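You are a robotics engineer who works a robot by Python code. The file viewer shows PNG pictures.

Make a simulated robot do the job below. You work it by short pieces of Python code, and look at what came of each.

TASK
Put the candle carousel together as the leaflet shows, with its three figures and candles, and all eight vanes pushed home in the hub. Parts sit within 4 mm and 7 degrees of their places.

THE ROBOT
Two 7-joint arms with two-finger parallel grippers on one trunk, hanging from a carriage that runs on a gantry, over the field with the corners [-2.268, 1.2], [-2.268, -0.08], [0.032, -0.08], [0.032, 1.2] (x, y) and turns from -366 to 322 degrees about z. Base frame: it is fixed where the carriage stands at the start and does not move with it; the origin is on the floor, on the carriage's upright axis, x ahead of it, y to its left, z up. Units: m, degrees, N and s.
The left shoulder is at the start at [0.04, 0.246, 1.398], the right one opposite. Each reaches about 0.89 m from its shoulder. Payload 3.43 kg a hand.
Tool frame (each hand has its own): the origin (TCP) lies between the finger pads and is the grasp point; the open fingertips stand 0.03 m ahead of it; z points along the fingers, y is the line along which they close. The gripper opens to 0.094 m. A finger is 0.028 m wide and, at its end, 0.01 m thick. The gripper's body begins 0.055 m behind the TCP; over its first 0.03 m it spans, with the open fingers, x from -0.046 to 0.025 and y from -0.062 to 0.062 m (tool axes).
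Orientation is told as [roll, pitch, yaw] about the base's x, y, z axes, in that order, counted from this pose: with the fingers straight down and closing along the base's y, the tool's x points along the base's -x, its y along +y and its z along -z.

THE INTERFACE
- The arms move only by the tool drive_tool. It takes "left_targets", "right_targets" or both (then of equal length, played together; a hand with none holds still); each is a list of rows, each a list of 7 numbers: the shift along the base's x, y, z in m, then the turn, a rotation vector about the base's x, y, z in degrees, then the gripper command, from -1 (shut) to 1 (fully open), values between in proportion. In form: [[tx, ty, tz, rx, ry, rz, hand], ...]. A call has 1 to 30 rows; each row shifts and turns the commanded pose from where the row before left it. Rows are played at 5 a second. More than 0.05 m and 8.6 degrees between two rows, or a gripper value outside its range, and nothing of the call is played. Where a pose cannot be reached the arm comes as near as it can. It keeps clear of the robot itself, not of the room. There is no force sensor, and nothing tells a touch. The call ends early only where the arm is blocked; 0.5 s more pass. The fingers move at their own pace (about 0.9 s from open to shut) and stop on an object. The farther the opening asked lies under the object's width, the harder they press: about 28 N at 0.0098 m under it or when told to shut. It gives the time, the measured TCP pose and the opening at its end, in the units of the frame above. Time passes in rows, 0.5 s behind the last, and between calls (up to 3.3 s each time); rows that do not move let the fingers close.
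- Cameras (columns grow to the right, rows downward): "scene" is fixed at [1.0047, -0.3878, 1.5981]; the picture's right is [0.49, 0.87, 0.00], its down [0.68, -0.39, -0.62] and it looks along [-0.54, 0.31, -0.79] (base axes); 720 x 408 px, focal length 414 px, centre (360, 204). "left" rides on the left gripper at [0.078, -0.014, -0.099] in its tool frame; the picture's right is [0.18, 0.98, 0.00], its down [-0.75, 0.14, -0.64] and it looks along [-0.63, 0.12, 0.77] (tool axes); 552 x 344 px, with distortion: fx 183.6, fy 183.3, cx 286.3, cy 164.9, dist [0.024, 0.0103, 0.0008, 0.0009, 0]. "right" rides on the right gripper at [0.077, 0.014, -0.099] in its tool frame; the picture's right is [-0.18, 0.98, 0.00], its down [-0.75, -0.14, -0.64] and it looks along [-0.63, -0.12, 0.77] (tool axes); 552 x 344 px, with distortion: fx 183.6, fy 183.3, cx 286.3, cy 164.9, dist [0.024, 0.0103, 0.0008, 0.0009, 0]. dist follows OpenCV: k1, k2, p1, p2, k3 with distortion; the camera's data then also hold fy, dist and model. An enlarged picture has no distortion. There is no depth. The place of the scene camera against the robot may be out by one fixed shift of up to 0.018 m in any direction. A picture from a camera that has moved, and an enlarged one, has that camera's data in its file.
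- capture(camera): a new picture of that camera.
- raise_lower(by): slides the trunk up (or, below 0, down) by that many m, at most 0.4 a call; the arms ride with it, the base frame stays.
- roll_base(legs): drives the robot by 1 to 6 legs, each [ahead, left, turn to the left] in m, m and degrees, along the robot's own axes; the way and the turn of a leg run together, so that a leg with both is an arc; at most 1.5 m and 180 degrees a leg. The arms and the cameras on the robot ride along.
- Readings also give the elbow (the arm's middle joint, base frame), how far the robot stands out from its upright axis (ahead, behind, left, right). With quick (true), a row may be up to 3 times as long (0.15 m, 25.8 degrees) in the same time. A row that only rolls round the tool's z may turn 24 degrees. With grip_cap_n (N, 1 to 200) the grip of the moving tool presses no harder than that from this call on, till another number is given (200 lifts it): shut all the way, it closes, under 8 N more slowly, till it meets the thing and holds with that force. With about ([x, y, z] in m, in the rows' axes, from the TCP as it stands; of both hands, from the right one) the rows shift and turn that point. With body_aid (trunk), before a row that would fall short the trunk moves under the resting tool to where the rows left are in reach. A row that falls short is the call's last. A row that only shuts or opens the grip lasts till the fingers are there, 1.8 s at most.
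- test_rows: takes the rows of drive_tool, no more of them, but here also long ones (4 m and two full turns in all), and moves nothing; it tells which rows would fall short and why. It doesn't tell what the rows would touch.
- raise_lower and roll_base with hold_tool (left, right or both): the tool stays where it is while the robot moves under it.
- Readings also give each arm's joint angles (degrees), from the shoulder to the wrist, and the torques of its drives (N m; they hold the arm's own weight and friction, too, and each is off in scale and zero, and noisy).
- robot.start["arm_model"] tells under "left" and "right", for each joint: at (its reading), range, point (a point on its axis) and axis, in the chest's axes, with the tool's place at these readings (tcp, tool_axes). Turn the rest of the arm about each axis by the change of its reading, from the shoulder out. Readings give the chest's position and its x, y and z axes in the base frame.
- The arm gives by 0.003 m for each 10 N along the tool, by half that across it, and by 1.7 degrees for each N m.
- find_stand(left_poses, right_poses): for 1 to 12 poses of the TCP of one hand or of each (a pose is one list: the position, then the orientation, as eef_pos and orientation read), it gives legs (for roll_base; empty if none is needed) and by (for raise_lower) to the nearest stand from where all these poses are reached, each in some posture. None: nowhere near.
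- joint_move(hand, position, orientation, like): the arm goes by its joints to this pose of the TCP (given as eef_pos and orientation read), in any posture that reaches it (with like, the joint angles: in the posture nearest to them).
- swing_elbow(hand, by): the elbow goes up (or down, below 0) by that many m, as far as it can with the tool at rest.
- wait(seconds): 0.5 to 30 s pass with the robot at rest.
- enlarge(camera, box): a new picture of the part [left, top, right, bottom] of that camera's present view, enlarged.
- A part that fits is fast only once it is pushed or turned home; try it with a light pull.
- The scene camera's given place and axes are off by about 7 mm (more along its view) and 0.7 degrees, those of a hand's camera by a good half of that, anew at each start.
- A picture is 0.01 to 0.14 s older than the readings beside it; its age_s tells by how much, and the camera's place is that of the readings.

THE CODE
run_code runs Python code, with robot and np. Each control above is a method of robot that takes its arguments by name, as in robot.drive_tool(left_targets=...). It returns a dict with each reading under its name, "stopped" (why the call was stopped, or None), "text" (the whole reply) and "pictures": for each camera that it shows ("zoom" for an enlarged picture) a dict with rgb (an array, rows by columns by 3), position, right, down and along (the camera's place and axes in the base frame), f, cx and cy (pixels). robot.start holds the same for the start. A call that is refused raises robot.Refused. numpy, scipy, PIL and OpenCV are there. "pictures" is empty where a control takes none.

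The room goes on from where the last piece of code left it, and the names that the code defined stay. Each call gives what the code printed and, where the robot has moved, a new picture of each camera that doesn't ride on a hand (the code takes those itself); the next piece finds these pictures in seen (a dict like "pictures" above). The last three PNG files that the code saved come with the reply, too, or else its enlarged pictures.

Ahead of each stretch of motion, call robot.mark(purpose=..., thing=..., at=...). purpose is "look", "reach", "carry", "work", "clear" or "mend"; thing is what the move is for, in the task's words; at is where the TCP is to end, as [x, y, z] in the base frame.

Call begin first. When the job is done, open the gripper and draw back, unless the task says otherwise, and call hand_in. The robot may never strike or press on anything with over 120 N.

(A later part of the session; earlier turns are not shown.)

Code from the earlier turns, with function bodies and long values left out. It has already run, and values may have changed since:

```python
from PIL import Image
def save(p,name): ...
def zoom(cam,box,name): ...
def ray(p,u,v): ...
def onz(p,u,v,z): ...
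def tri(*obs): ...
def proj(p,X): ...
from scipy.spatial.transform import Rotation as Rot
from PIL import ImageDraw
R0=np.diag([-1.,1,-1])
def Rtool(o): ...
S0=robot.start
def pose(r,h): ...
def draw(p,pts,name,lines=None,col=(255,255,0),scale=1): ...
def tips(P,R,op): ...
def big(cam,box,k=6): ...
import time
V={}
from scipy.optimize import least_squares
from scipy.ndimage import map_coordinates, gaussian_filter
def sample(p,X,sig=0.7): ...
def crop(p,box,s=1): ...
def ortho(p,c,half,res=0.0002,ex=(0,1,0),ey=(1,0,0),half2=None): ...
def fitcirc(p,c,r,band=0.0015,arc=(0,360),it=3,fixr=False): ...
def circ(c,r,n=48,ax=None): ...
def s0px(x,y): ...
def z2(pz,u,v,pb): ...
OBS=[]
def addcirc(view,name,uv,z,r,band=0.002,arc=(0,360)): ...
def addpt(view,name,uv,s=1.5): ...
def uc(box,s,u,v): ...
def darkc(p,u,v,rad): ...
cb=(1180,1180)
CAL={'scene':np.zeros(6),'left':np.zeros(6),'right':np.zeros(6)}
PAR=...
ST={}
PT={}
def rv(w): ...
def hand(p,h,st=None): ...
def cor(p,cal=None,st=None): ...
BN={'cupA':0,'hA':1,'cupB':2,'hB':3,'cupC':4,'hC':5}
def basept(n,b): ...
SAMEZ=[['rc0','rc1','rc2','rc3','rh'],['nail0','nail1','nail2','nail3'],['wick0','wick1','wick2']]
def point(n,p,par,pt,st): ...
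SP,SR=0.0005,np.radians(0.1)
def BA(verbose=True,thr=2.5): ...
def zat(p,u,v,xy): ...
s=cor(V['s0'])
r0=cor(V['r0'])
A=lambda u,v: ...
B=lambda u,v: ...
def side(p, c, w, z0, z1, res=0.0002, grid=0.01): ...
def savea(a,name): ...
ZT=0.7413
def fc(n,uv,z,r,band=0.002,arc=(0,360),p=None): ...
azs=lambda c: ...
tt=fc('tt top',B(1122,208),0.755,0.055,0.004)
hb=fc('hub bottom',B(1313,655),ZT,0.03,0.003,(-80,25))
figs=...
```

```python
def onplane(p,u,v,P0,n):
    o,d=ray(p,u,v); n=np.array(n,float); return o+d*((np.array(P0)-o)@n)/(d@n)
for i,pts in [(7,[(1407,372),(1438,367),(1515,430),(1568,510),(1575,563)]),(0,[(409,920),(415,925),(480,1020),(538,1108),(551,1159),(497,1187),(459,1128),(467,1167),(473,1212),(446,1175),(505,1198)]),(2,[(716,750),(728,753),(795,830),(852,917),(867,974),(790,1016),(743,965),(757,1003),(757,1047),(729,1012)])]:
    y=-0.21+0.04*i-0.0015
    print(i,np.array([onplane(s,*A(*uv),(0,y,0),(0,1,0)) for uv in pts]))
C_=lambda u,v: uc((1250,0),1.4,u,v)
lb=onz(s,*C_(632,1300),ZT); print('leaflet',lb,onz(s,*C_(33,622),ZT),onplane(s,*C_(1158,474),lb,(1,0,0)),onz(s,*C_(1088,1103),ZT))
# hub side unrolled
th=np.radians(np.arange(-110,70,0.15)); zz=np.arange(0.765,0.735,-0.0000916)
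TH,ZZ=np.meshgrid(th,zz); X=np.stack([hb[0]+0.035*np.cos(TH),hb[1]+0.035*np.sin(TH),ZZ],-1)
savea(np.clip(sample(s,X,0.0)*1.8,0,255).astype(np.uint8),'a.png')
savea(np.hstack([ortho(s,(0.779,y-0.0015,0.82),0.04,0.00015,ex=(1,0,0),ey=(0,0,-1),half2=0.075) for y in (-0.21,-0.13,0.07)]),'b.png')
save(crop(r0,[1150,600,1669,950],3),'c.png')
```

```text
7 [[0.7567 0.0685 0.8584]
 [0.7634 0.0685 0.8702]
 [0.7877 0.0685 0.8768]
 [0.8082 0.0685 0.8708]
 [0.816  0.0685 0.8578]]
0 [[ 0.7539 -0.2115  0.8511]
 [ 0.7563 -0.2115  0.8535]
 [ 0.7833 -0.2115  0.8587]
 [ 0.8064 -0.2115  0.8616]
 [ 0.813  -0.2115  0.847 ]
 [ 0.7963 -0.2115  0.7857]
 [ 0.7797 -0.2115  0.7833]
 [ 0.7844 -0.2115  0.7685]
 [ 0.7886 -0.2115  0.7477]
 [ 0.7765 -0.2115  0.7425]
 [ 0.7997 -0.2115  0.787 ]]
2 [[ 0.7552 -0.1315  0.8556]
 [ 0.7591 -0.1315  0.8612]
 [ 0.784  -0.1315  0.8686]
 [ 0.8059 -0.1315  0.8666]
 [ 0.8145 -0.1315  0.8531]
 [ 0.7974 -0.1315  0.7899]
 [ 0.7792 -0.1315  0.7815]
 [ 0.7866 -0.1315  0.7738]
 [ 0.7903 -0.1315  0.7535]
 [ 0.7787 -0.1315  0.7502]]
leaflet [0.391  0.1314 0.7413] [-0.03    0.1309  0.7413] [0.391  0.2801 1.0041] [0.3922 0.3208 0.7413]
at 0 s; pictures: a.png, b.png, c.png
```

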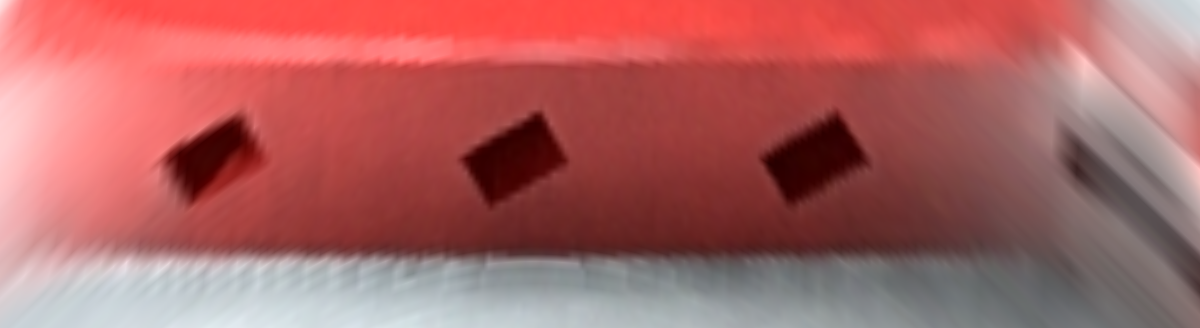

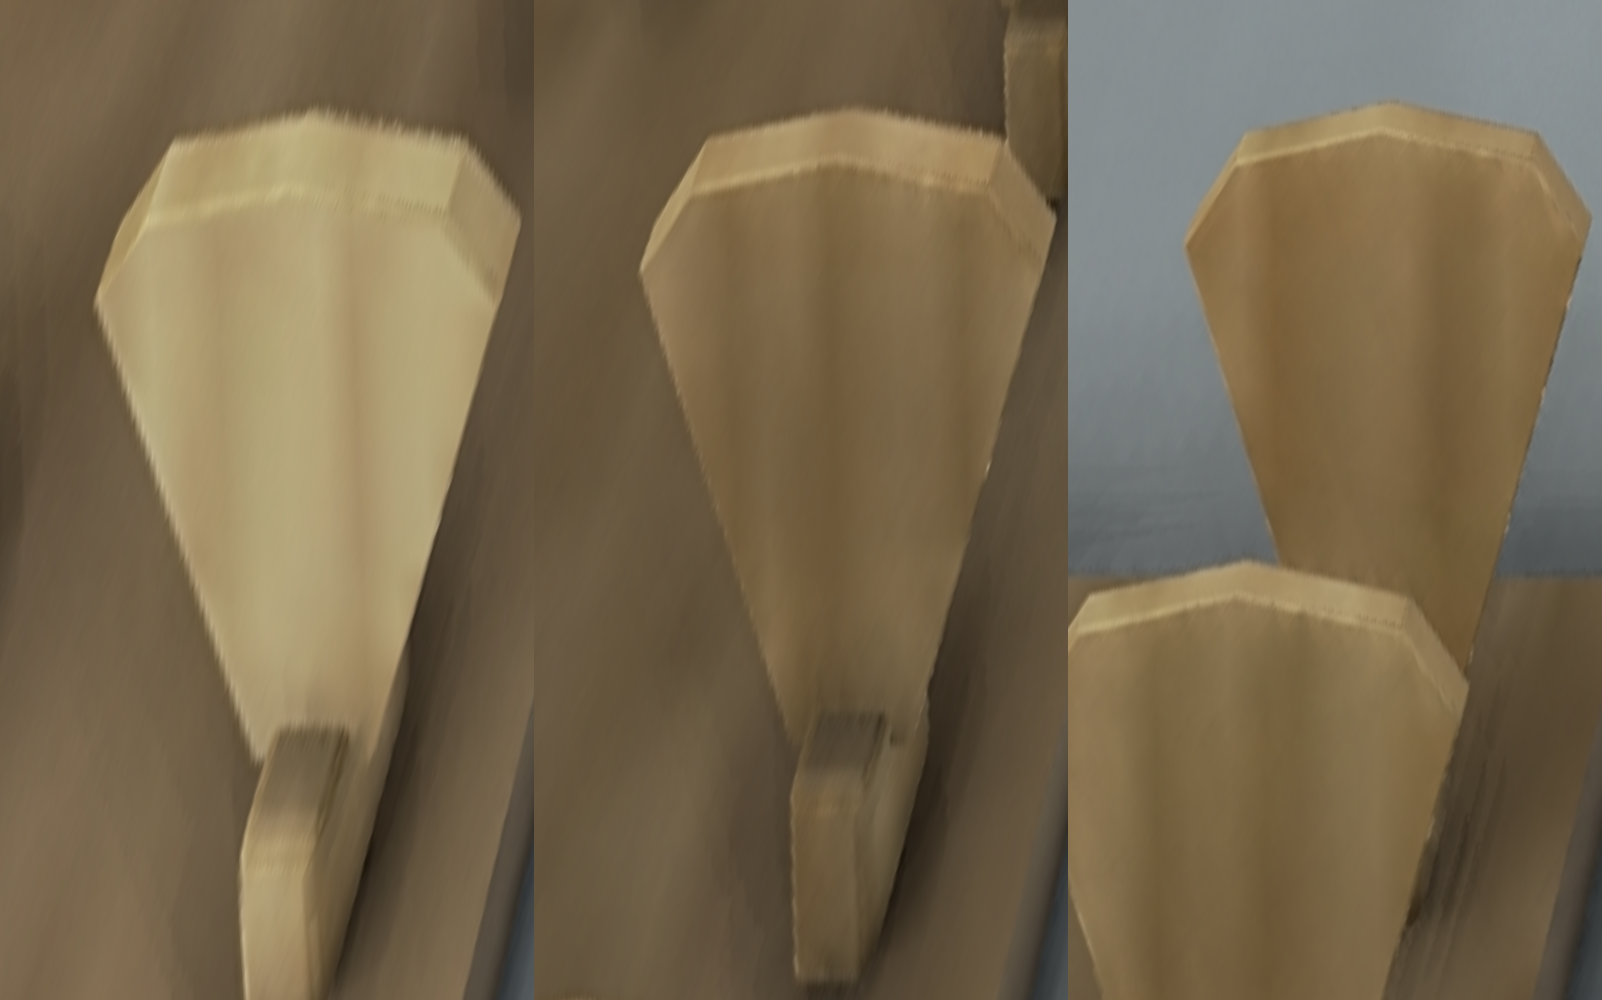

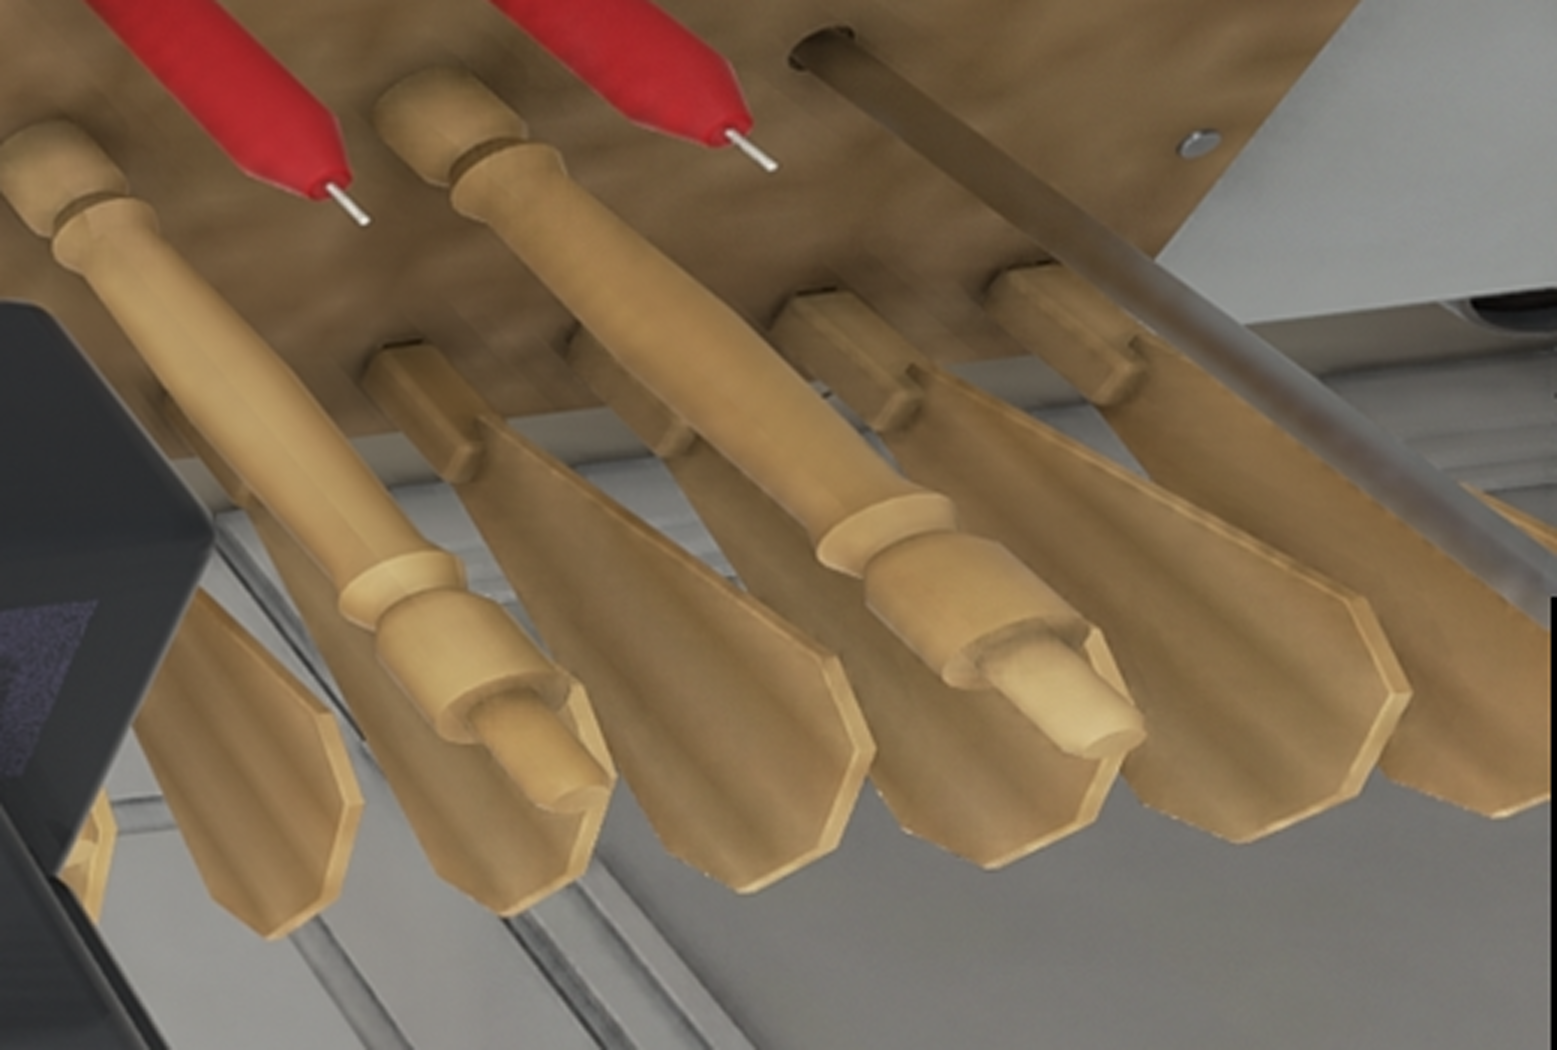

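```python
AM=S0['arm_model']
def rodr(a,t):
    K=np.array([[0,-a[2],a[1]],[a[2],0,-a[0]],[-a[1],a[0],0]]); return np.eye(3)+np.sin(t)*K+(1-np.cos(t))*K@K
MD={h:dict(at=np.array(AM[h]['at']),rng=np.array(AM[h]['range']),pt=np.array(AM[h]['point']),ax=np.array([np.array(a)/np.linalg.norm(a) for a in AM[h]['axis']]),tcp=np.array(AM[h]['tcp']),R=np.array(AM[h]['tool_axes']).T) for h in AM if h in('left','right')}
def chest(stand): return np.array([stand[0],stand[1],stand[3]]),rodr([0,0,1],np.radians(stand[2]))
def fk(h,q,stand):
    m=MD[h]; t,R=chest(stand); pts=[];axs=[]
    for i in range(7):
        pts.append(R@m['pt'][i]+t); axs.append(R@m['ax'][i])
        Q=rodr(m['ax'][i],np.radians(q[i]-m['at'][i])); t=t+R@(m['pt'][i]-Q@m['pt'][i]); R=R@Q
    return R@m['tcp']+t,R@m['R'],np.array(pts),np.array(axs)
def ik(h,P,R,stand,q0,it=60,mar=0.0,wmid=0.0):
    m=MD[h]; q=np.array(q0,float); lo,hi=m['rng'][:,0]+mar,m['rng'][:,1]-mar
    for k in range(it):
        p,r,pts,axs=fk(h,q,stand)
        e=np.concatenate([P-p,0.3*Rot.from_matrix(R@r.T).as_rotvec()])
        if np.linalg.norm(e)<1e-4 and (wmid==0 or k>25): break
        J=np.concatenate([np.cross(axs,p-pts),0.3*axs],1).T
        n=np.linalg.norm(e); e=e*min(1,0.1/max(n,1e-9))
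        free=np.ones(7)
        z=-wmid*((q-(lo+hi)/2)/((hi-lo)/2))**3
        for _ in range(3):
            Jf=J*free; Pi=Jf.T@np.linalg.inv(Jf@Jf.T+1e-4*np.eye(6)); dq=Pi@e+(np.eye(7)-Pi@Jf)@(z*free)
            bad=((q+np.degrees(dq)>hi)&(q>=hi-1e-6))|((q+np.degrees(dq)<lo)&(q<=lo+1e-6))
            if not (bad&(free>0)).any(): break
            free[bad]=0
        q=np.clip(q+np.degrees(dq),lo,hi)
    p,r,pts,axs=fk(h,q,stand); err=np.linalg.norm(np.concatenate([P-p,0.3*Rot.from_matrix(R@r.T).as_rotvec()]))
    return q,err,pts
def ikall(h,P,R,stand,n=30,seed=0):
    rg=np.random.default_rng(seed); m=MD[h]; out=[]
    for _ in range(n):
        q,e,pts=ik(h,np.array(P),R,stand,rg.uniform(m['rng'][:,0]*0.8,m['rng'][:,1]*0.8))
        if e<5e-4: out.append((q,pts,np.minimum(q-m['rng'][:,0],m['rng'][:,1]-q).min()))
    return sorted(out,key=lambda a:-a[2])
def Rg(yaw,tilt=0):
    # yaw: heading of the tool's -x (camera sits opposite); tilt>0 swings the fingers toward that heading (camera goes low)
    return rodr([0,0,1],np.radians(yaw))@rodr([0,1,0],np.radians(-tilt))@R0
print(Rg(0,30)[:,2],Rg(0,30)@[0.078,0,-0.099])
st0=(0,0,0,1.3974)
for h,P,R in [('left',(0.712,0,0.97),Rg(0,0)),('left',(0.712,0,0.97),Rg(0,25)),('right',(0.712,0,0.97),Rg(0,25)),('left',(0.049,0.036,0.79),Rg(0,0)),('right',(0.049,0.036,0.79),Rg(0,0))]:
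    print(h,P,robot.find_stand(**{h+'_poses':[list(P)+list(Rot.from_matrix(R@R0).as_euler('xyz',degrees=True))]})['text'])
```

```text
[ 0.5    0.    -0.866] [-0.117   0.      0.0467]
left (0.712, 0, 0.97) legs: [[0.0321, 0.0, 0.0], [0.0, 0.0, -30.0]]
by: -0.2
left (0.712, 0, 0.97) legs: [[0.0321, 0.0, 0.0], [0.0, 0.0, -15.0]]
by: -0.2
right (0.712, 0, 0.97) legs: [[0.0321, 0.075, 0.0], [0.0, 0.0, 15.0]]
by: -0.1
left (0.049, 0.036, 0.79) legs: []
by: 0.0
right (0.049, 0.036, 0.79) legs: []
by: 0.0
at 0 s; pictures: scene
```

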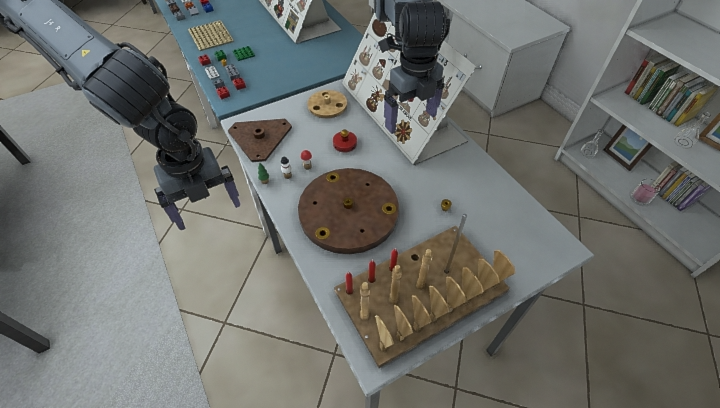

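```python
def bfk(h,Q,stand):
    m=MD[h]; N=len(Q); t,R=chest(stand); t=np.tile(t,(N,1)); R=np.tile(R,(N,1,1)); pts=np.zeros((N,7,3)); axs=np.zeros((N,7,3))
    for i in range(7):
        pts[:,i]=R@m['pt'][i]+t; axs[:,i]=R@m['ax'][i]
        a=m['ax'][i]; K=np.array([[0,-a[2],a[1]],[a[2],0,-a[0]],[-a[1],a[0],0]]); th=np.radians(Q[:,i]-m['at'][i])[:,None,None]
        G=np.eye(3)+np.sin(th)*K+(1-np.cos(th))*(K@K)
        t=t+np.einsum('nij,nj->ni',R,m['pt'][i]-G@m['pt'][i]); R=R@G
    return R@m['tcp']+t,R@m['R'],pts,axs
def bik(h,P,R,stand,n=80,it=35,seed=0,Q=None):
    m=MD[h]; lo,hi=m['rng'][:,0],m['rng'][:,1]; rg=np.random.default_rng(seed)
    if Q is None: Q=rg.uniform(lo*0.85,hi*0.85,(n,7))
    for k in range(it):
        p,r,pts,axs=bfk(h,Q,stand); E=R@r.transpose(0,2,1)
        w=np.stack([E[:,2,1]-E[:,1,2],E[:,0,2]-E[:,2,0],E[:,1,0]-E[:,0,1]],1)/2; sn=np.linalg.norm(w,axis=1); an=np.arctan2(sn,(np.trace(E,axis1=1,axis2=2)-1)/2); w*=(an/np.maximum(sn,1e-9))[:,None]
        e=np.concatenate([P-p,0.3*w],1); ne=np.linalg.norm(e,axis=1)
        if k==it-1: break
        e*=np.minimum(1,0.2/np.maximum(ne,1e-9))[:,None]
        J=np.concatenate([np.cross(axs,p[:,None]-pts),0.3*axs],2).transpose(0,2,1); lam=(1e-5+0.03*np.minimum(ne,0.2)**2*10)[:,None,None]*np.eye(6)
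        dq=np.einsum('nji,nj->ni',J,np.linalg.solve(J@J.transpose(0,2,1)+lam,e[...,None])[...,0])
        bad=((Q>=hi-1e-6)&(dq>0))|((Q<=lo+1e-6)&(dq<0)); J=J*(~bad)[:,None,:]
        dq=np.einsum('nji,nj->ni',J,np.linalg.solve(J@J.transpose(0,2,1)+lam,e[...,None])[...,0])
        Q=np.clip(Q+np.degrees(dq),lo,hi)
        if k in (12,20): # wrap the roll
            Q[:,6]=np.where((abs(Q[:,6])>171.9)&(ne>0.01),-Q[:,6]*0.95,Q[:,6])
    ok=ne<4e-4; Q=Q[ok]; pts=pts[ok]; mar=np.minimum(Q-lo,hi-Q)
    return Q,pts,mar
LEAF=np.array([[x,0.131+0.149*t,0.7413+0.263*t] for x in np.linspace(-0.03,0.391,22) for t in np.linspace(0,1,16)])
def segd(A,B,X):
    d=B-A; t=np.clip(np.einsum('nmk,nk->nm',X[None]-A[:,None],d)/(d*d).sum(1)[:,None],0,1); return np.linalg.norm(X[None]-A[:,None]-t[...,None]*d[:,None],axis=2).min(1)
def armclear(pts,X):
    return np.minimum(np.minimum(segd(pts[:,1],pts[:,3],X)-0.065,segd(pts[:,3],pts[:,4],X)-0.06),segd(pts[:,4],pts[:,5],X)-0.06)
AX=np.array([0.4431,-0.1025])
def best(h,P,R,stand,X=LEAF,n=60,show=False):
    Q,pts,mar=bik(h,np.array(P,float),R,stand,n)
    if not len(Q): return -1,None,None
    cl=armclear(pts,X); sc=np.minimum(mar[:,:6].min(1),cl*500); i=sc.argmax()
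    return sc[i],Q[i],pts[i]
def Rins(az,tilt=0,flip=False):
    # tool pose for a vane that goes in at azimuth az; the vane was taken with Rg(0,tilt)
    er=np.array([np.cos(np.radians(az)),np.sin(np.radians(az)),0]); et=np.array([-er[1],er[0],0]); w=et*np.cos(np.radians(30))+np.array([0,0,0.5])
    ex=w if flip else -w   # where the rack's +x goes
    M=np.stack([ex,np.cross(er,ex),er],1); return M@Rg(0,tilt)
t0=time.time()
def hp(az,r,z): return np.array([AX[0]+r*np.cos(np.radians(az)),AX[1]+r*np.sin(np.radians(az)),z])
KP=[('left',(0.712,0,0.97),Rg(-20,20)),('left',(0.443,-0.1025,1.02),Rg(-55,20)),('left',(0.712,-0.21,0.9),Rg(-40,15)),('left',(0.647,-0.21,0.84),Rg(-40,15)),('left',(0.782,-0.217,0.85),Rg(0,25)),('left',(0.782,0.077,0.85),Rg(0,25)),('left',hp(30,0.125,0.97),Rins(30,25)),('left',hp(55,0.041,0.85),Rg(-110,25)),
('right',(0.049,0.036,0.79),Rg(40,45)),('right',(0.443,-0.1025,1.03),Rg(10,45)),('right',(0.074,-0.2,0.78),Rg(0,0)),('right',(0.443,-0.1025,1.03),Rg(0,0)),('right',hp(295,0.041,0.85),Rg(95,25))]
for psi in (-35,-50,-60):
  for y0 in (0.0,0.08):
    for z in (1.25,1.32,1.3974):
        print(psi,y0,z,[int(best(h,P,R,(0.032,y0,psi,z))[0]) for h,P,R in KP])
print(time.time()-t0)
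```

```text
-35 0.0 1.25 [20, 6, 28, 28, 31, 32, 51, 26, 18, 24, 9, 7, 19]
-35 0.0 1.32 [27, 11, 30, 34, 17, 39, 50, 35, 31, 26, 22, 5, 16]
-35 0.0 1.3974 [35, 18, 33, 37, -1, 46, 46, 46, 46, 36, 36, 4, 6]
-35 0.08 1.25 [19, 19, 24, 29, -1, 30, 55, 34, 12, 24, 10, 16, 20]
-35 0.08 1.32 [26, 22, 23, 27, -1, 37, 55, 38, 25, 29, 22, 15, 21]
-35 0.08 1.3974 [31, 24, -1, 11, -1, 49, 50, 47, 40, 35, 37, 13, 10]
-50 0.0 1.25 [31, -1, 26, 28, 37, 35, 40, 17, 16, 17, 13, -1, -1]
-50 0.0 1.32 [25, -1, 32, 34, 48, 45, 50, 26, 28, 19, 26, -1, -1]
-50 0.0 1.3974 [35, 8, 39, 40, 35, 53, 49, 38, 44, 23, 40, -1, -1]
-50 0.08 1.25 [22, 7, 26, 30, 40, 30, 44, 23, 12, 28, 15, -1, -1]
-50 0.08 1.32 [25, 10, 36, 36, 29, 39, 52, 32, 25, 30, 25, -1, -1]
-50 0.08 1.3974 [34, 18, 37, 41, -1, 48, 54, 44, 40, 31, 40, -1, -1]
-60 0.0 1.25 [26, -1, 24, 28, 33, 44, 37, 12, 15, 9, 14, -1, -1]
-60 0.0 1.32 [31, -1, 32, 36, 44, 52, 27, 22, 28, 12, 25, -1, -1]
-60 0.0 1.3974 [38, 1, 39, 43, 50, 61, 49, 34, 43, 15, 39, -1, -1]
-60 0.08 1.25 [27, -1, 26, 27, 36, 33, 39, 18, 14, 19, 13, -1, -1]
-60 0.08 1.32 [32, 3, 31, 35, 46, 44, 47, 27, 27, 20, 23, -1, -1]
-60 0.08 1.3974 [36, 11, 42, 43, 27, 53, 55, 39, 42, 21, 38, -1, -1]
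5.293776988983154
at 0 s; pictures: none, as the robot has not moved
```

```python
r=robot.test_rows(left_targets=[[0.15,-0.02,0.0,0,-15,0,1],[0.1,-0.02,0,0,0,0,1]]); print(r)
def bestopt(h,poses,stand,tilts,X=LEAF):
    out=[]
    for t in tilts:
        row=[]
        for P,yaws in poses:
            b=max([(best(h,P,Rg(y,t),stand,X,40)[0],y) for y in yaws]); row.append((int(b[0]),b[1]))
        out.append((min(a[0] for a in row),t,row))
    return max(out)
for stand in [(0.032,0.03,-35,1.32),(0.032,0.06,-40,1.32),(0.032,0.06,-40,1.36),(0.032,0.1,-45,1.33),(0.032,0.06,-40,1.28)]:
    print(stand)
    print(' shaft',bestopt('left',[((0.712,0,0.95),[-20]),((0.443,-0.1025,1.0),[-50])],stand,[0,10,15]))
    print(' pillar',bestopt('left',[((0.712,-0.21,0.9),[-40]),((0.408,-0.026,0.93),[-50])],stand,[0,10,20]))
    print(' vane0',[int(best('left',(0.782,-0.217,0.85),Rg(0,t),stand)[0]) for t in (0,15,25,35)],'vane7',[int(best('left',(0.782,0.077,0.85),Rg(0,t),stand)[0]) for t in (0,15,25,35)])
    print(' ins',[[int(best('left',hp(a,0.125,0.97),Rins(a,25,f),stand)[0]) for a in (0,20,40,60)] for f in (False,True)])
    b=best('right',(0.443,-0.1025,1.0),Rg(0,0),stand); print(' hold',b[0],b[1],b[2][3] if b[2] is not None else None)
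```

```text
{'stopped': None, 'text': 'every row is in reach', 'every row is in reach': '', 'pictures': {}}
(0.032, 0.03, -35, 1.32)
 shaft (22, 10, [(25, -20), (22, -50)])
 pillar (19, 0, [(19, -40), (19, -50)])
 vane0 [-1, -1, -1, -1] vane7 [30, 33, 38, 47]
 ins [[16, 41, 52, 33], [-1, -1, -1, 21]]
 hold 8.67875300586429 [ 102.5451  -14.3212 -115.089    81.3438  -63.6982   16.1263  151.7281] [ 0.2466 -0.2851  1.3769]
(0.032, 0.06, -40, 1.32)
 shaft (21, 10, [(24, -20), (21, -50)])
 pillar (19, 0, [(20, -40), (19, -50)])
 vane0 [-1, -1, -1, -1] vane7 [28, 32, 39, 46]
 ins [[20, 45, 49, 31], [-1, -1, 2, 24]]
 hold 6.013692526904382 [ 102.9977  -16.9863 -116.5018   77.5132  -62.6704   18.4702  146.0675] [ 0.2234 -0.2579  1.3775]
(0.032, 0.06, -40, 1.36)
 shaft (24, 10, [(26, -20), (24, -50)])
 pillar (17, 10, [(28, -40), (17, -50)])
 vane0 [-1, -1, -1, -1] vane7 [36, 37, 42, 53]
 ins [[15, 42, 55, 35], [-1, -1, -1, 21]]
 hold 6.208240010963408 [  85.4784  -14.4518 -102.5352   68.9692  -77.7918   -0.0239  133.9032] [ 0.222 -0.272  1.328]
(0.032, 0.1, -45, 1.33)
 shaft (21, 15, [(26, -20), (21, -50)])
 pillar (17, 10, [(31, -40), (17, -50)])
 vane0 [-1, -1, -1, -1] vane7 [28, 33, 39, 48]
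 ins [[22, 47, 49, 31], [-1, -1, 4, 27]]
 hold 6.206218286566326 [  90.2644  -16.2891 -103.3231   66.3     -77.7938    5.5821  128.1609] [ 0.198  -0.2385  1.3243]
(0.032, 0.06, -40, 1.28)
 shaft (18, 10, [(19, -20), (18, -50)])
 pillar (15, 0, [(21, -40), (15, -50)])
 vane0 [-1, -1, 16, 30] vane7 [23, 30, 33, 40]
 ins [[22, 46, 44, 25], [-1, -1, 5, 27]]
 hold 7.078750376933142 [ 107.8146  -15.9212 -114.0435   79.6185  -64.188    21.9113  146.9118] [ 0.2166 -0.2592  1.3652]
at 0 s; pictures: scene
```

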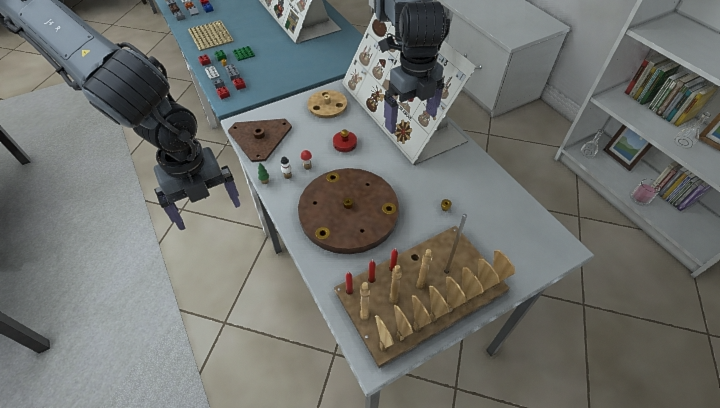

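```python
KP=[('left',(0.712,0,0.95),Rg(-20,10)),('left',(0.443,-0.1025,1.0),Rg(-50,10)),('left',(0.712,-0.21,0.9),Rg(-40,15)),('left',(0.647,-0.21,0.84),Rg(-40,15)),('left',(0.782,-0.049,0.85),Rg(0,20)),('left',(0.782,0.077,0.85),Rg(0,20)),('left',hp(40,0.125,0.97),Rins(40,20)),('left',hp(55,0.041,0.85),Rg(-110,25)),
('right',(0.049,0.036,0.79),Rg(40,45)),('right',(0.443,-0.1025,1.03),Rg(10,45)),('right',(0.074,-0.2,0.78),Rg(0,0)),('right',(0.443,-0.1025,1.0),Rg(0,0)),('right',hp(295,0.041,0.85),Rg(95,25))]
for psi in (-22,-27,-32):
  for y0 in (-0.02,0.02,0.06):
    for z in (1.33,1.3974):
        print(psi,y0,z,[int(best(h,P,R,(0.032,y0,psi,z),n=100)[0]) for h,P,R in KP])
```

```text
-22 -0.02 1.33 [27, 25, 19, 25, 32, 37, 48, 40, 36, 25, 21, 17, 32]
-22 -0.02 1.3974 [29, 22, -1, 16, -1, 37, 44, 43, 46, 30, 33, 15, 28]
-22 0.02 1.33 [25, 26, 8, 15, 25, 37, 51, 39, 33, 22, 20, 19, 35]
-22 0.02 1.3974 [30, 24, -1, -1, -1, 33, 46, 43, 47, 27, 32, 21, 32]
-22 0.06 1.33 [24, 25, -1, -1, -1, 37, 52, 39, 30, 21, 19, 19, 34]
-22 0.06 1.3974 [29, 26, -1, -1, -1, 24, 48, 43, 44, 26, 32, 23, 32]
-27 -0.02 1.33 [26, 21, 28, 32, 41, 37, 50, 40, 36, 28, 22, 11, 25]
-27 -0.02 1.3974 [29, 21, 22, 27, 28, 44, 47, 46, 50, 33, 34, 9, 20]
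-27 0.02 1.33 [26, 25, 20, 25, 34, 36, 54, 41, 32, 26, 21, 16, 29]
-27 0.02 1.3974 [29, 23, -1, 16, -1, 41, 48, 45, 46, 31, 33, 15, 24]
-27 0.06 1.33 [24, 24, -1, 15, 27, 36, 55, 40, 29, 24, 21, 20, 32]
-27 0.06 1.3974 [30, 25, -1, -1, -1, 37, 50, 43, 43, 29, 33, 20, 26]
-32 -0.02 1.33 [25, 17, 31, 35, 43, 36, 52, 37, 35, 28, 23, 5, 18]
-32 -0.02 1.3974 [30, 20, 32, 36, 39, 46, 48, 47, 48, 36, 36, 5, 11]
-32 0.02 1.33 [26, 23, 29, 33, 43, 37, 54, 40, 31, 29, 23, 10, 21]
-32 0.02 1.3974 [28, 22, 23, 27, 31, 46, 51, 47, 45, 34, 35, 8, 14]
-32 0.06 1.33 [25, 23, 21, 25, 36, 35, 58, 42, 29, 28, 23, 15, 24]
-32 0.06 1.3974 [28, 25, -1, 14, -1, 43, 53, 46, 42, 33, 35, 13, 17]
at 0 s; pictures: none, as the robot has not moved
```

```python
RD=dict(S0); LOG=[]; STN={'left':0,'right':0}
def upd(r,moved=('left','right'),quiet=False):
    for k,v in r.items():
        if k not in('pictures',): RD[k]=v
    for h in moved: STN[h]+=1
    LOG.append({k:v for k,v in RD.items() if k not in('pictures','arm_model')})
    if r.get('stopped'): print('STOPPED',r['stopped'])
    if not quiet:
        for h in moved: print(h,RD[h+'_eef_pos'],RD[h+'_orientation'],'op',RD[h+'_opening'],'q',RD[h+'_joint angles'],'elb',RD[h+'_elbow'],'tq',RD[h+'_joint torques'])
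        print('t',RD['clock'],'chest',RD['chest position'],RD['robot x, y, heading'])
robot.mark(purpose='reach',thing='shaft',at=[0.712,0.0,0.955])
r=robot.roll_base(legs=[[0.025,0.022,-28]]); upd(r); print(r['text'])
```

```text
left [0.4574, -0.1601, 1.0153] [0.0, 0.0, -28.2] op 0.0938 q [14.8, -6.8, -24.4, 98.8, 0.1, -115.0, 25.1] elb [0.253, 0.1122, 1.0802] tq [11.6, -5.95, 0.78, 8.0, 0.1, -0.15, 0.09]
right [0.2458, -0.5615, 0.9904] [0.0, -0.1, -28.0] op 0.094 q [54.3, 59.3, -64.2, 88.7, -83.6, -17.2, 114.4] elb [-0.0372, -0.5464, 1.294] tq [17.33, 2.76, 12.82, 1.9, 0.03, -0.07, -0.37]
t 2.0 chest [0.0289, 0.0143, 1.3985] [0.0276, 0.0189, -28.1]
clock: 2.0
left_eef_pos: [0.4574, -0.1601, 1.0153]
left_orientation: [0.0, 0.0, -28.2]
left_opening: 0.0938
left_joint angles: [14.8, -6.8, -24.4, 98.8, 0.1, -115.0, 25.1]
left_joint torques: [11.6, -5.95, 0.78, 8.0, 0.1, -0.15, 0.09]
left_elbow: [0.253, 0.1122, 1.0802]
right_eef_pos: [0.2458, -0.5615, 0.9904]
right_orientation: [0.0, -0.1, -28.0]
right_opening: 0.094
right_joint angles: [54.3, 59.3, -64.2, 88.7, -83.6, -17.2, 114.4]
right_joint torques: [17.33, 2.76, 12.82, 1.9, 0.03, -0.07, -0.37]
right_elbow: [-0.0372, -0.5464, 1.294]
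trunk travel left (down, up): [-0.551, 0.23]
robot x, y, heading: [0.0276, 0.0189, -28.1]
stands out: [0.528, 0.094, 0.31, 0.599]
chest position: [0.0289, 0.0143, 1.3985]
chest axes: [[0.8817, -0.4718, 0.0], [0.4718, 0.8817, -0.0001], [0.0, 0.0001, 1.0]]
at 2 s; pictures: scene
```

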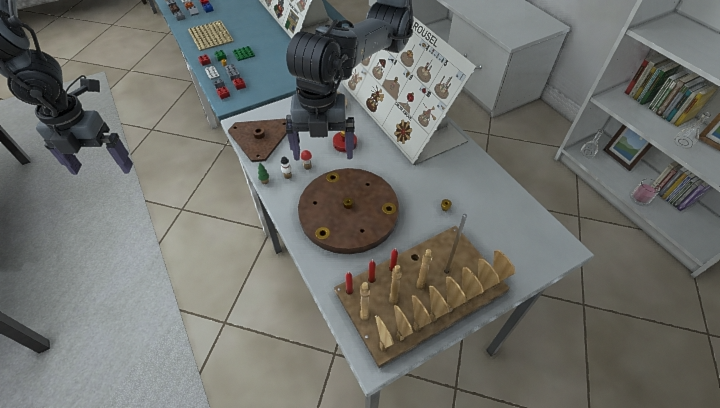

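```python
def view(name,cam,box,k=None):
    p=big(cam,box,k or (6 if cam=='scene' else 4))
    p['rd']={h:pose(RD,h) for h in ('left','right')}; p['op']={h:RD[h+'_opening'] for h in ('left','right')}; p['st']={h:h[0].upper()+str(STN[h]) for h in STN}
    V[name]=p; return cor(p)
s1=view('s1','scene',[280,10,480,170])
up=np.array([0,0.149,0.263]); up/=np.linalg.norm(up)
def leaf(p): return ortho(p,np.array([0.181,0.131,0.7413])+up*0.151,0.215,0.00025,ex=(1,0,0),ey=-up,half2=0.155)
savea(leaf(s1),'a.png')
l1=view('l1','left',[100,0,520,170]); save(l1,'b.png')
s1b=view('s1b','scene',[20,100,140,180]); save(crop(s1b,[0,0,720,480],2),'c.png')
```

```text
at 2 s; pictures: a.png, b.png, c.png
```

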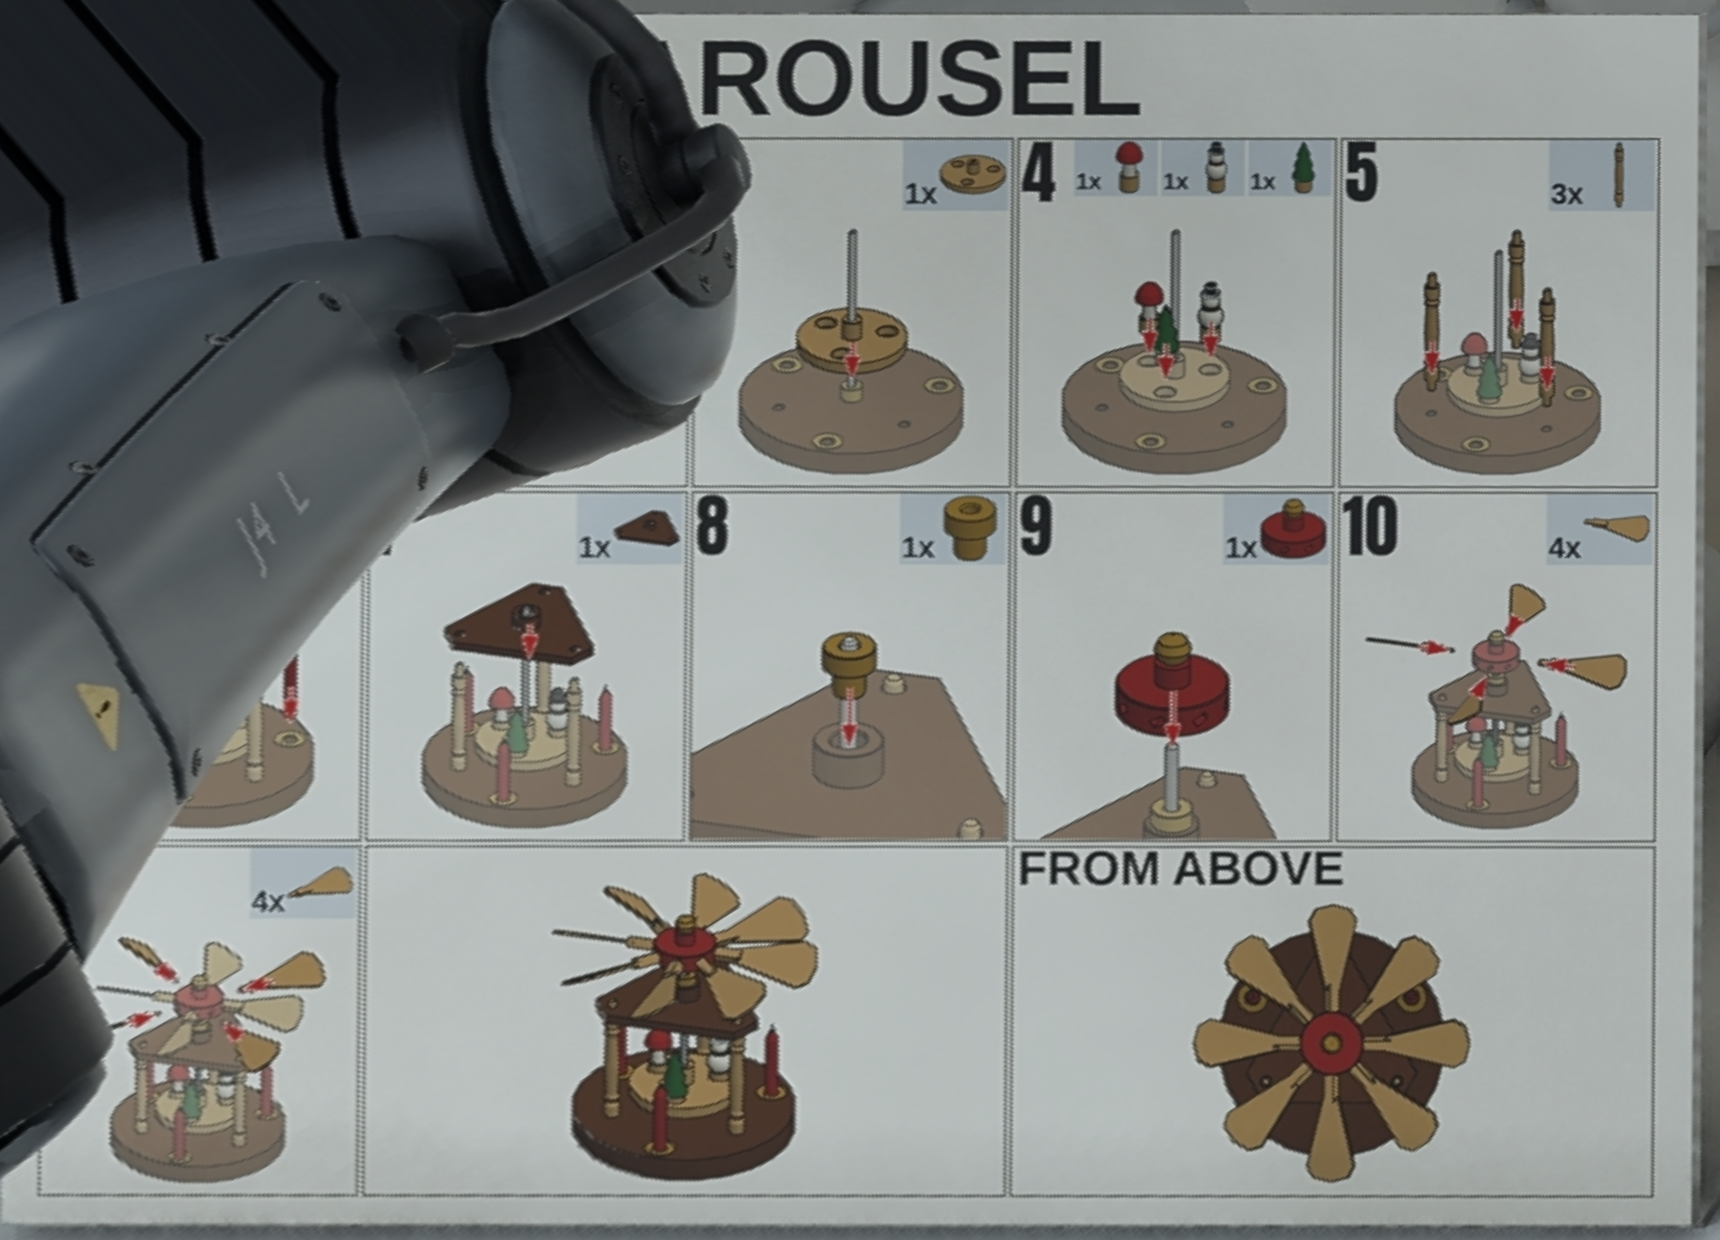

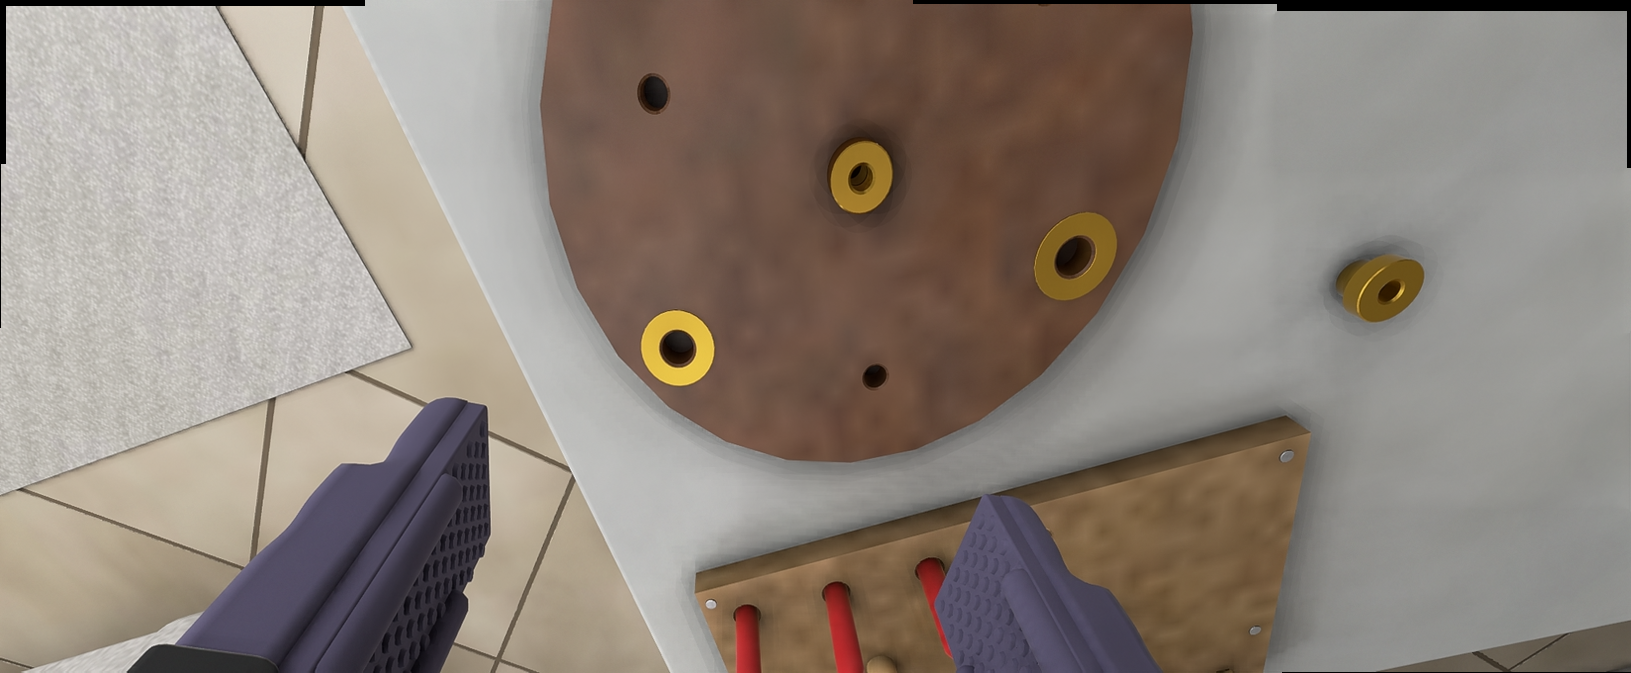

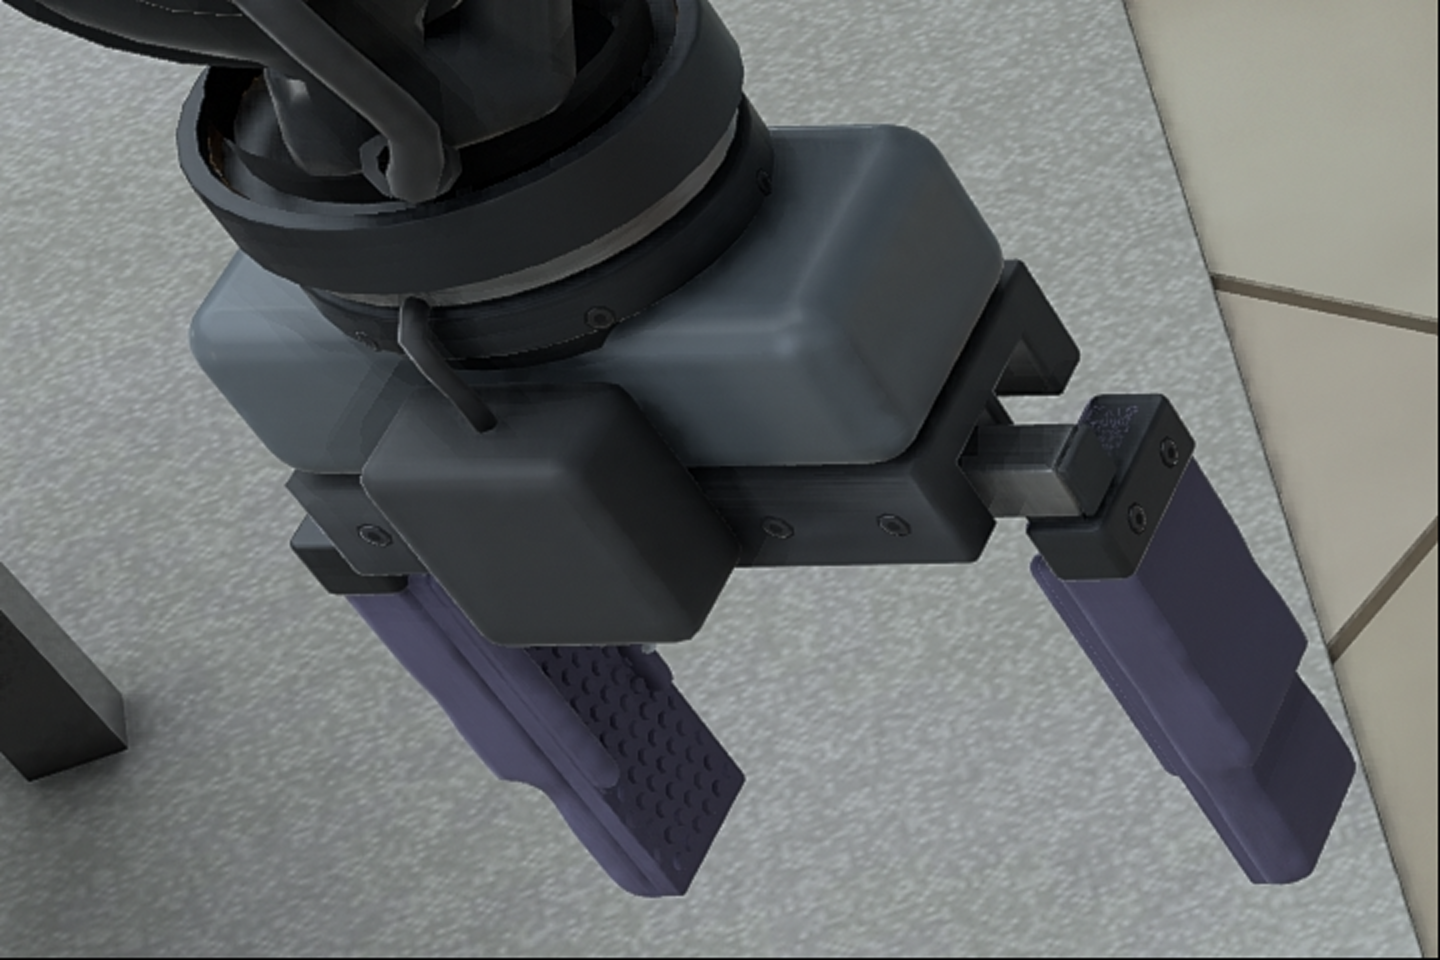

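```python
def fitcirc2(p,c,r,band=0.002,arc=(0,360),it=4,n=72,ax=None,e1=None):
    c=np.array(c,float).copy(); ax=np.array([0,0,1.]) if ax is None else np.array(ax,float)/np.linalg.norm(ax)
    e1=np.array([1.,0,0]) if e1 is None else np.array(e1,float); e1=e1-ax*(e1@ax); e1/=np.linalg.norm(e1); e2=np.cross(ax,e1)
    th=np.radians(np.linspace(arc[0],arc[1],n,endpoint=False)); D=np.cos(th)[:,None]*e1+np.sin(th)[:,None]*e2
    for k in range(it):
        s_=np.linspace(-band,band,61); X=c+(r+s_)[None,:,None]*D[:,None,:]
        G=np.linalg.norm(np.gradient(sample(p,X),axis=1),axis=2); G=gaussian_filter(G,(0,1.5))
        j=G[:,2:-2].argmax(1)+2; E=(r+s_[j])[:,None]*np.stack([np.cos(th),np.sin(th)],1)
        o=least_squares(lambda x:np.append((np.linalg.norm(E-x[:2],axis=1)-x[2])*1e3,(x[2]-r)*3e3),[0,0,r],loss='cauchy',f_scale=0.15,x_scale=1e-3)
        c=c+o.x[0]*e1+o.x[1]*e2; band=max(band*0.6,0.0006)
    return c,o.x[2],float((abs(o.fun[:-1])<0.22).mean())
CIRC={'bear':0.0118,'cupA':0.017,'cupB':0.017,'cupC':0.017,'hA':0.0056,'hB':0.0056,'hC':0.0056,'rh':0.0085,'bush':0.0127,'nail0':0.003,'nail1':0.003,'nail2':0.003,'nail3':0.003}
def inview(p,X,m=12):
    uv=proj(p,X); h,w=p['rgb'].shape[:2]; z=(np.array(X)-p['position'])@p['along']
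    return bool(np.all(z>0.02) and np.all(uv[...,0]>m) and np.all(uv[...,0]<w-m) and np.all(uv[...,1]>m) and np.all(uv[...,1]<h-m))
def auto(vn,names=None,ba=True,verbose=False):
    p=cor(V[vn]); got=[]
    for n in (names or CIRC):
        X=point(n,p,PAR,PT,ST); r=CIRC[n]
        if not inview(p,circ(X,r)): continue
        c,rr,q=fitcirc2(p,X,r,0.0022 if r>0.004 else 0.0015)
        ok=q>0.75 and abs(rr-r)<0.0005
        if ok: addpt(vn,n,proj(p,c),0.6 if r>0.01 else 0.9); got.append('%s%s'%(n,((c-X)[:2]*1e3).round(1)))
    print(vn,' '.join(got))
    if ba: BA(verbose)
SP=0.0007
for i,uv in zip((-2,1,2),[(374,535),(777,527),(894,525)]): addpt('s1b','T:right:scr:-1:%d'%i,uc((0,0),2,*uv),0.7)
addpt('s1b','T:right:tip:-1:-1',uc((0,0),2,683,895),1.5); addpt('s1b','T:right:tip:1:-1',uc((0,0),2,746,777),1.5)
auto('l1',ba=False)
addpt('l1','flrug',(412,347),1.5); addpt('r0','flrug',(452,277),1.5); addpt('l1','rc1',(1311,433),1.2); addpt('l1','rc0',(695,591),1.5)
save(crop(s1,[0,480,560,940],2.5),'a.png')
BA()
```

```text
l1 bear[0.5 0.2] cupA[0.4 0.4] cupB[0.9 0. ] nail0[-0.3 -0.2]
cost 35.74336850113128 258 98
scene [5.3314 5.9378 9.3863] [-0.4708 -0.3315  0.0229] sd [1.26 1.45 1.48] [0.09 0.07 0.06]
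left [-0.597   5.1107  1.4261] [-0.2391 -0.0088  0.0794] sd [0.14 0.42 0.62] [0.12 0.09 0.07]
right [ 3.9224 -1.2849 -1.6654] [0.0663 0.5939 0.4514] sd [0.14 0.42 0.62] [0.12 0.08 0.07]
scr [ 0.0244  0.0216  0.0394 -0.0642] sd [0.0003 0.0001 0.0001 0.0006]
tip [0.0136 0.0009 0.03  ] sd [0.0002 0.0002 0.0005]
base [ 0.4435 -0.1025  0.7658 -1.1372  0.1022  0.084   0.0157] sd [0.0006 0.0005 0.0009 0.0014 0.0002 0.0002 0.0002]
L0 [ 0.11 -0.06  0.01] [-0.02 -0.04 -0.07]
L1 [-0.11 -0.02  0.22] [-0.05  0.03  0.11]
R0 [ 0.22 -0.15 -0.47] [-0.06 -0.04  0.02]
R1 [-0.23  0.22  0.26] [-0.    0.01 -0.03]
  res ('s0', 'hC') [ 0.2 -1.3]
at 2 s; pictures: a.png
```

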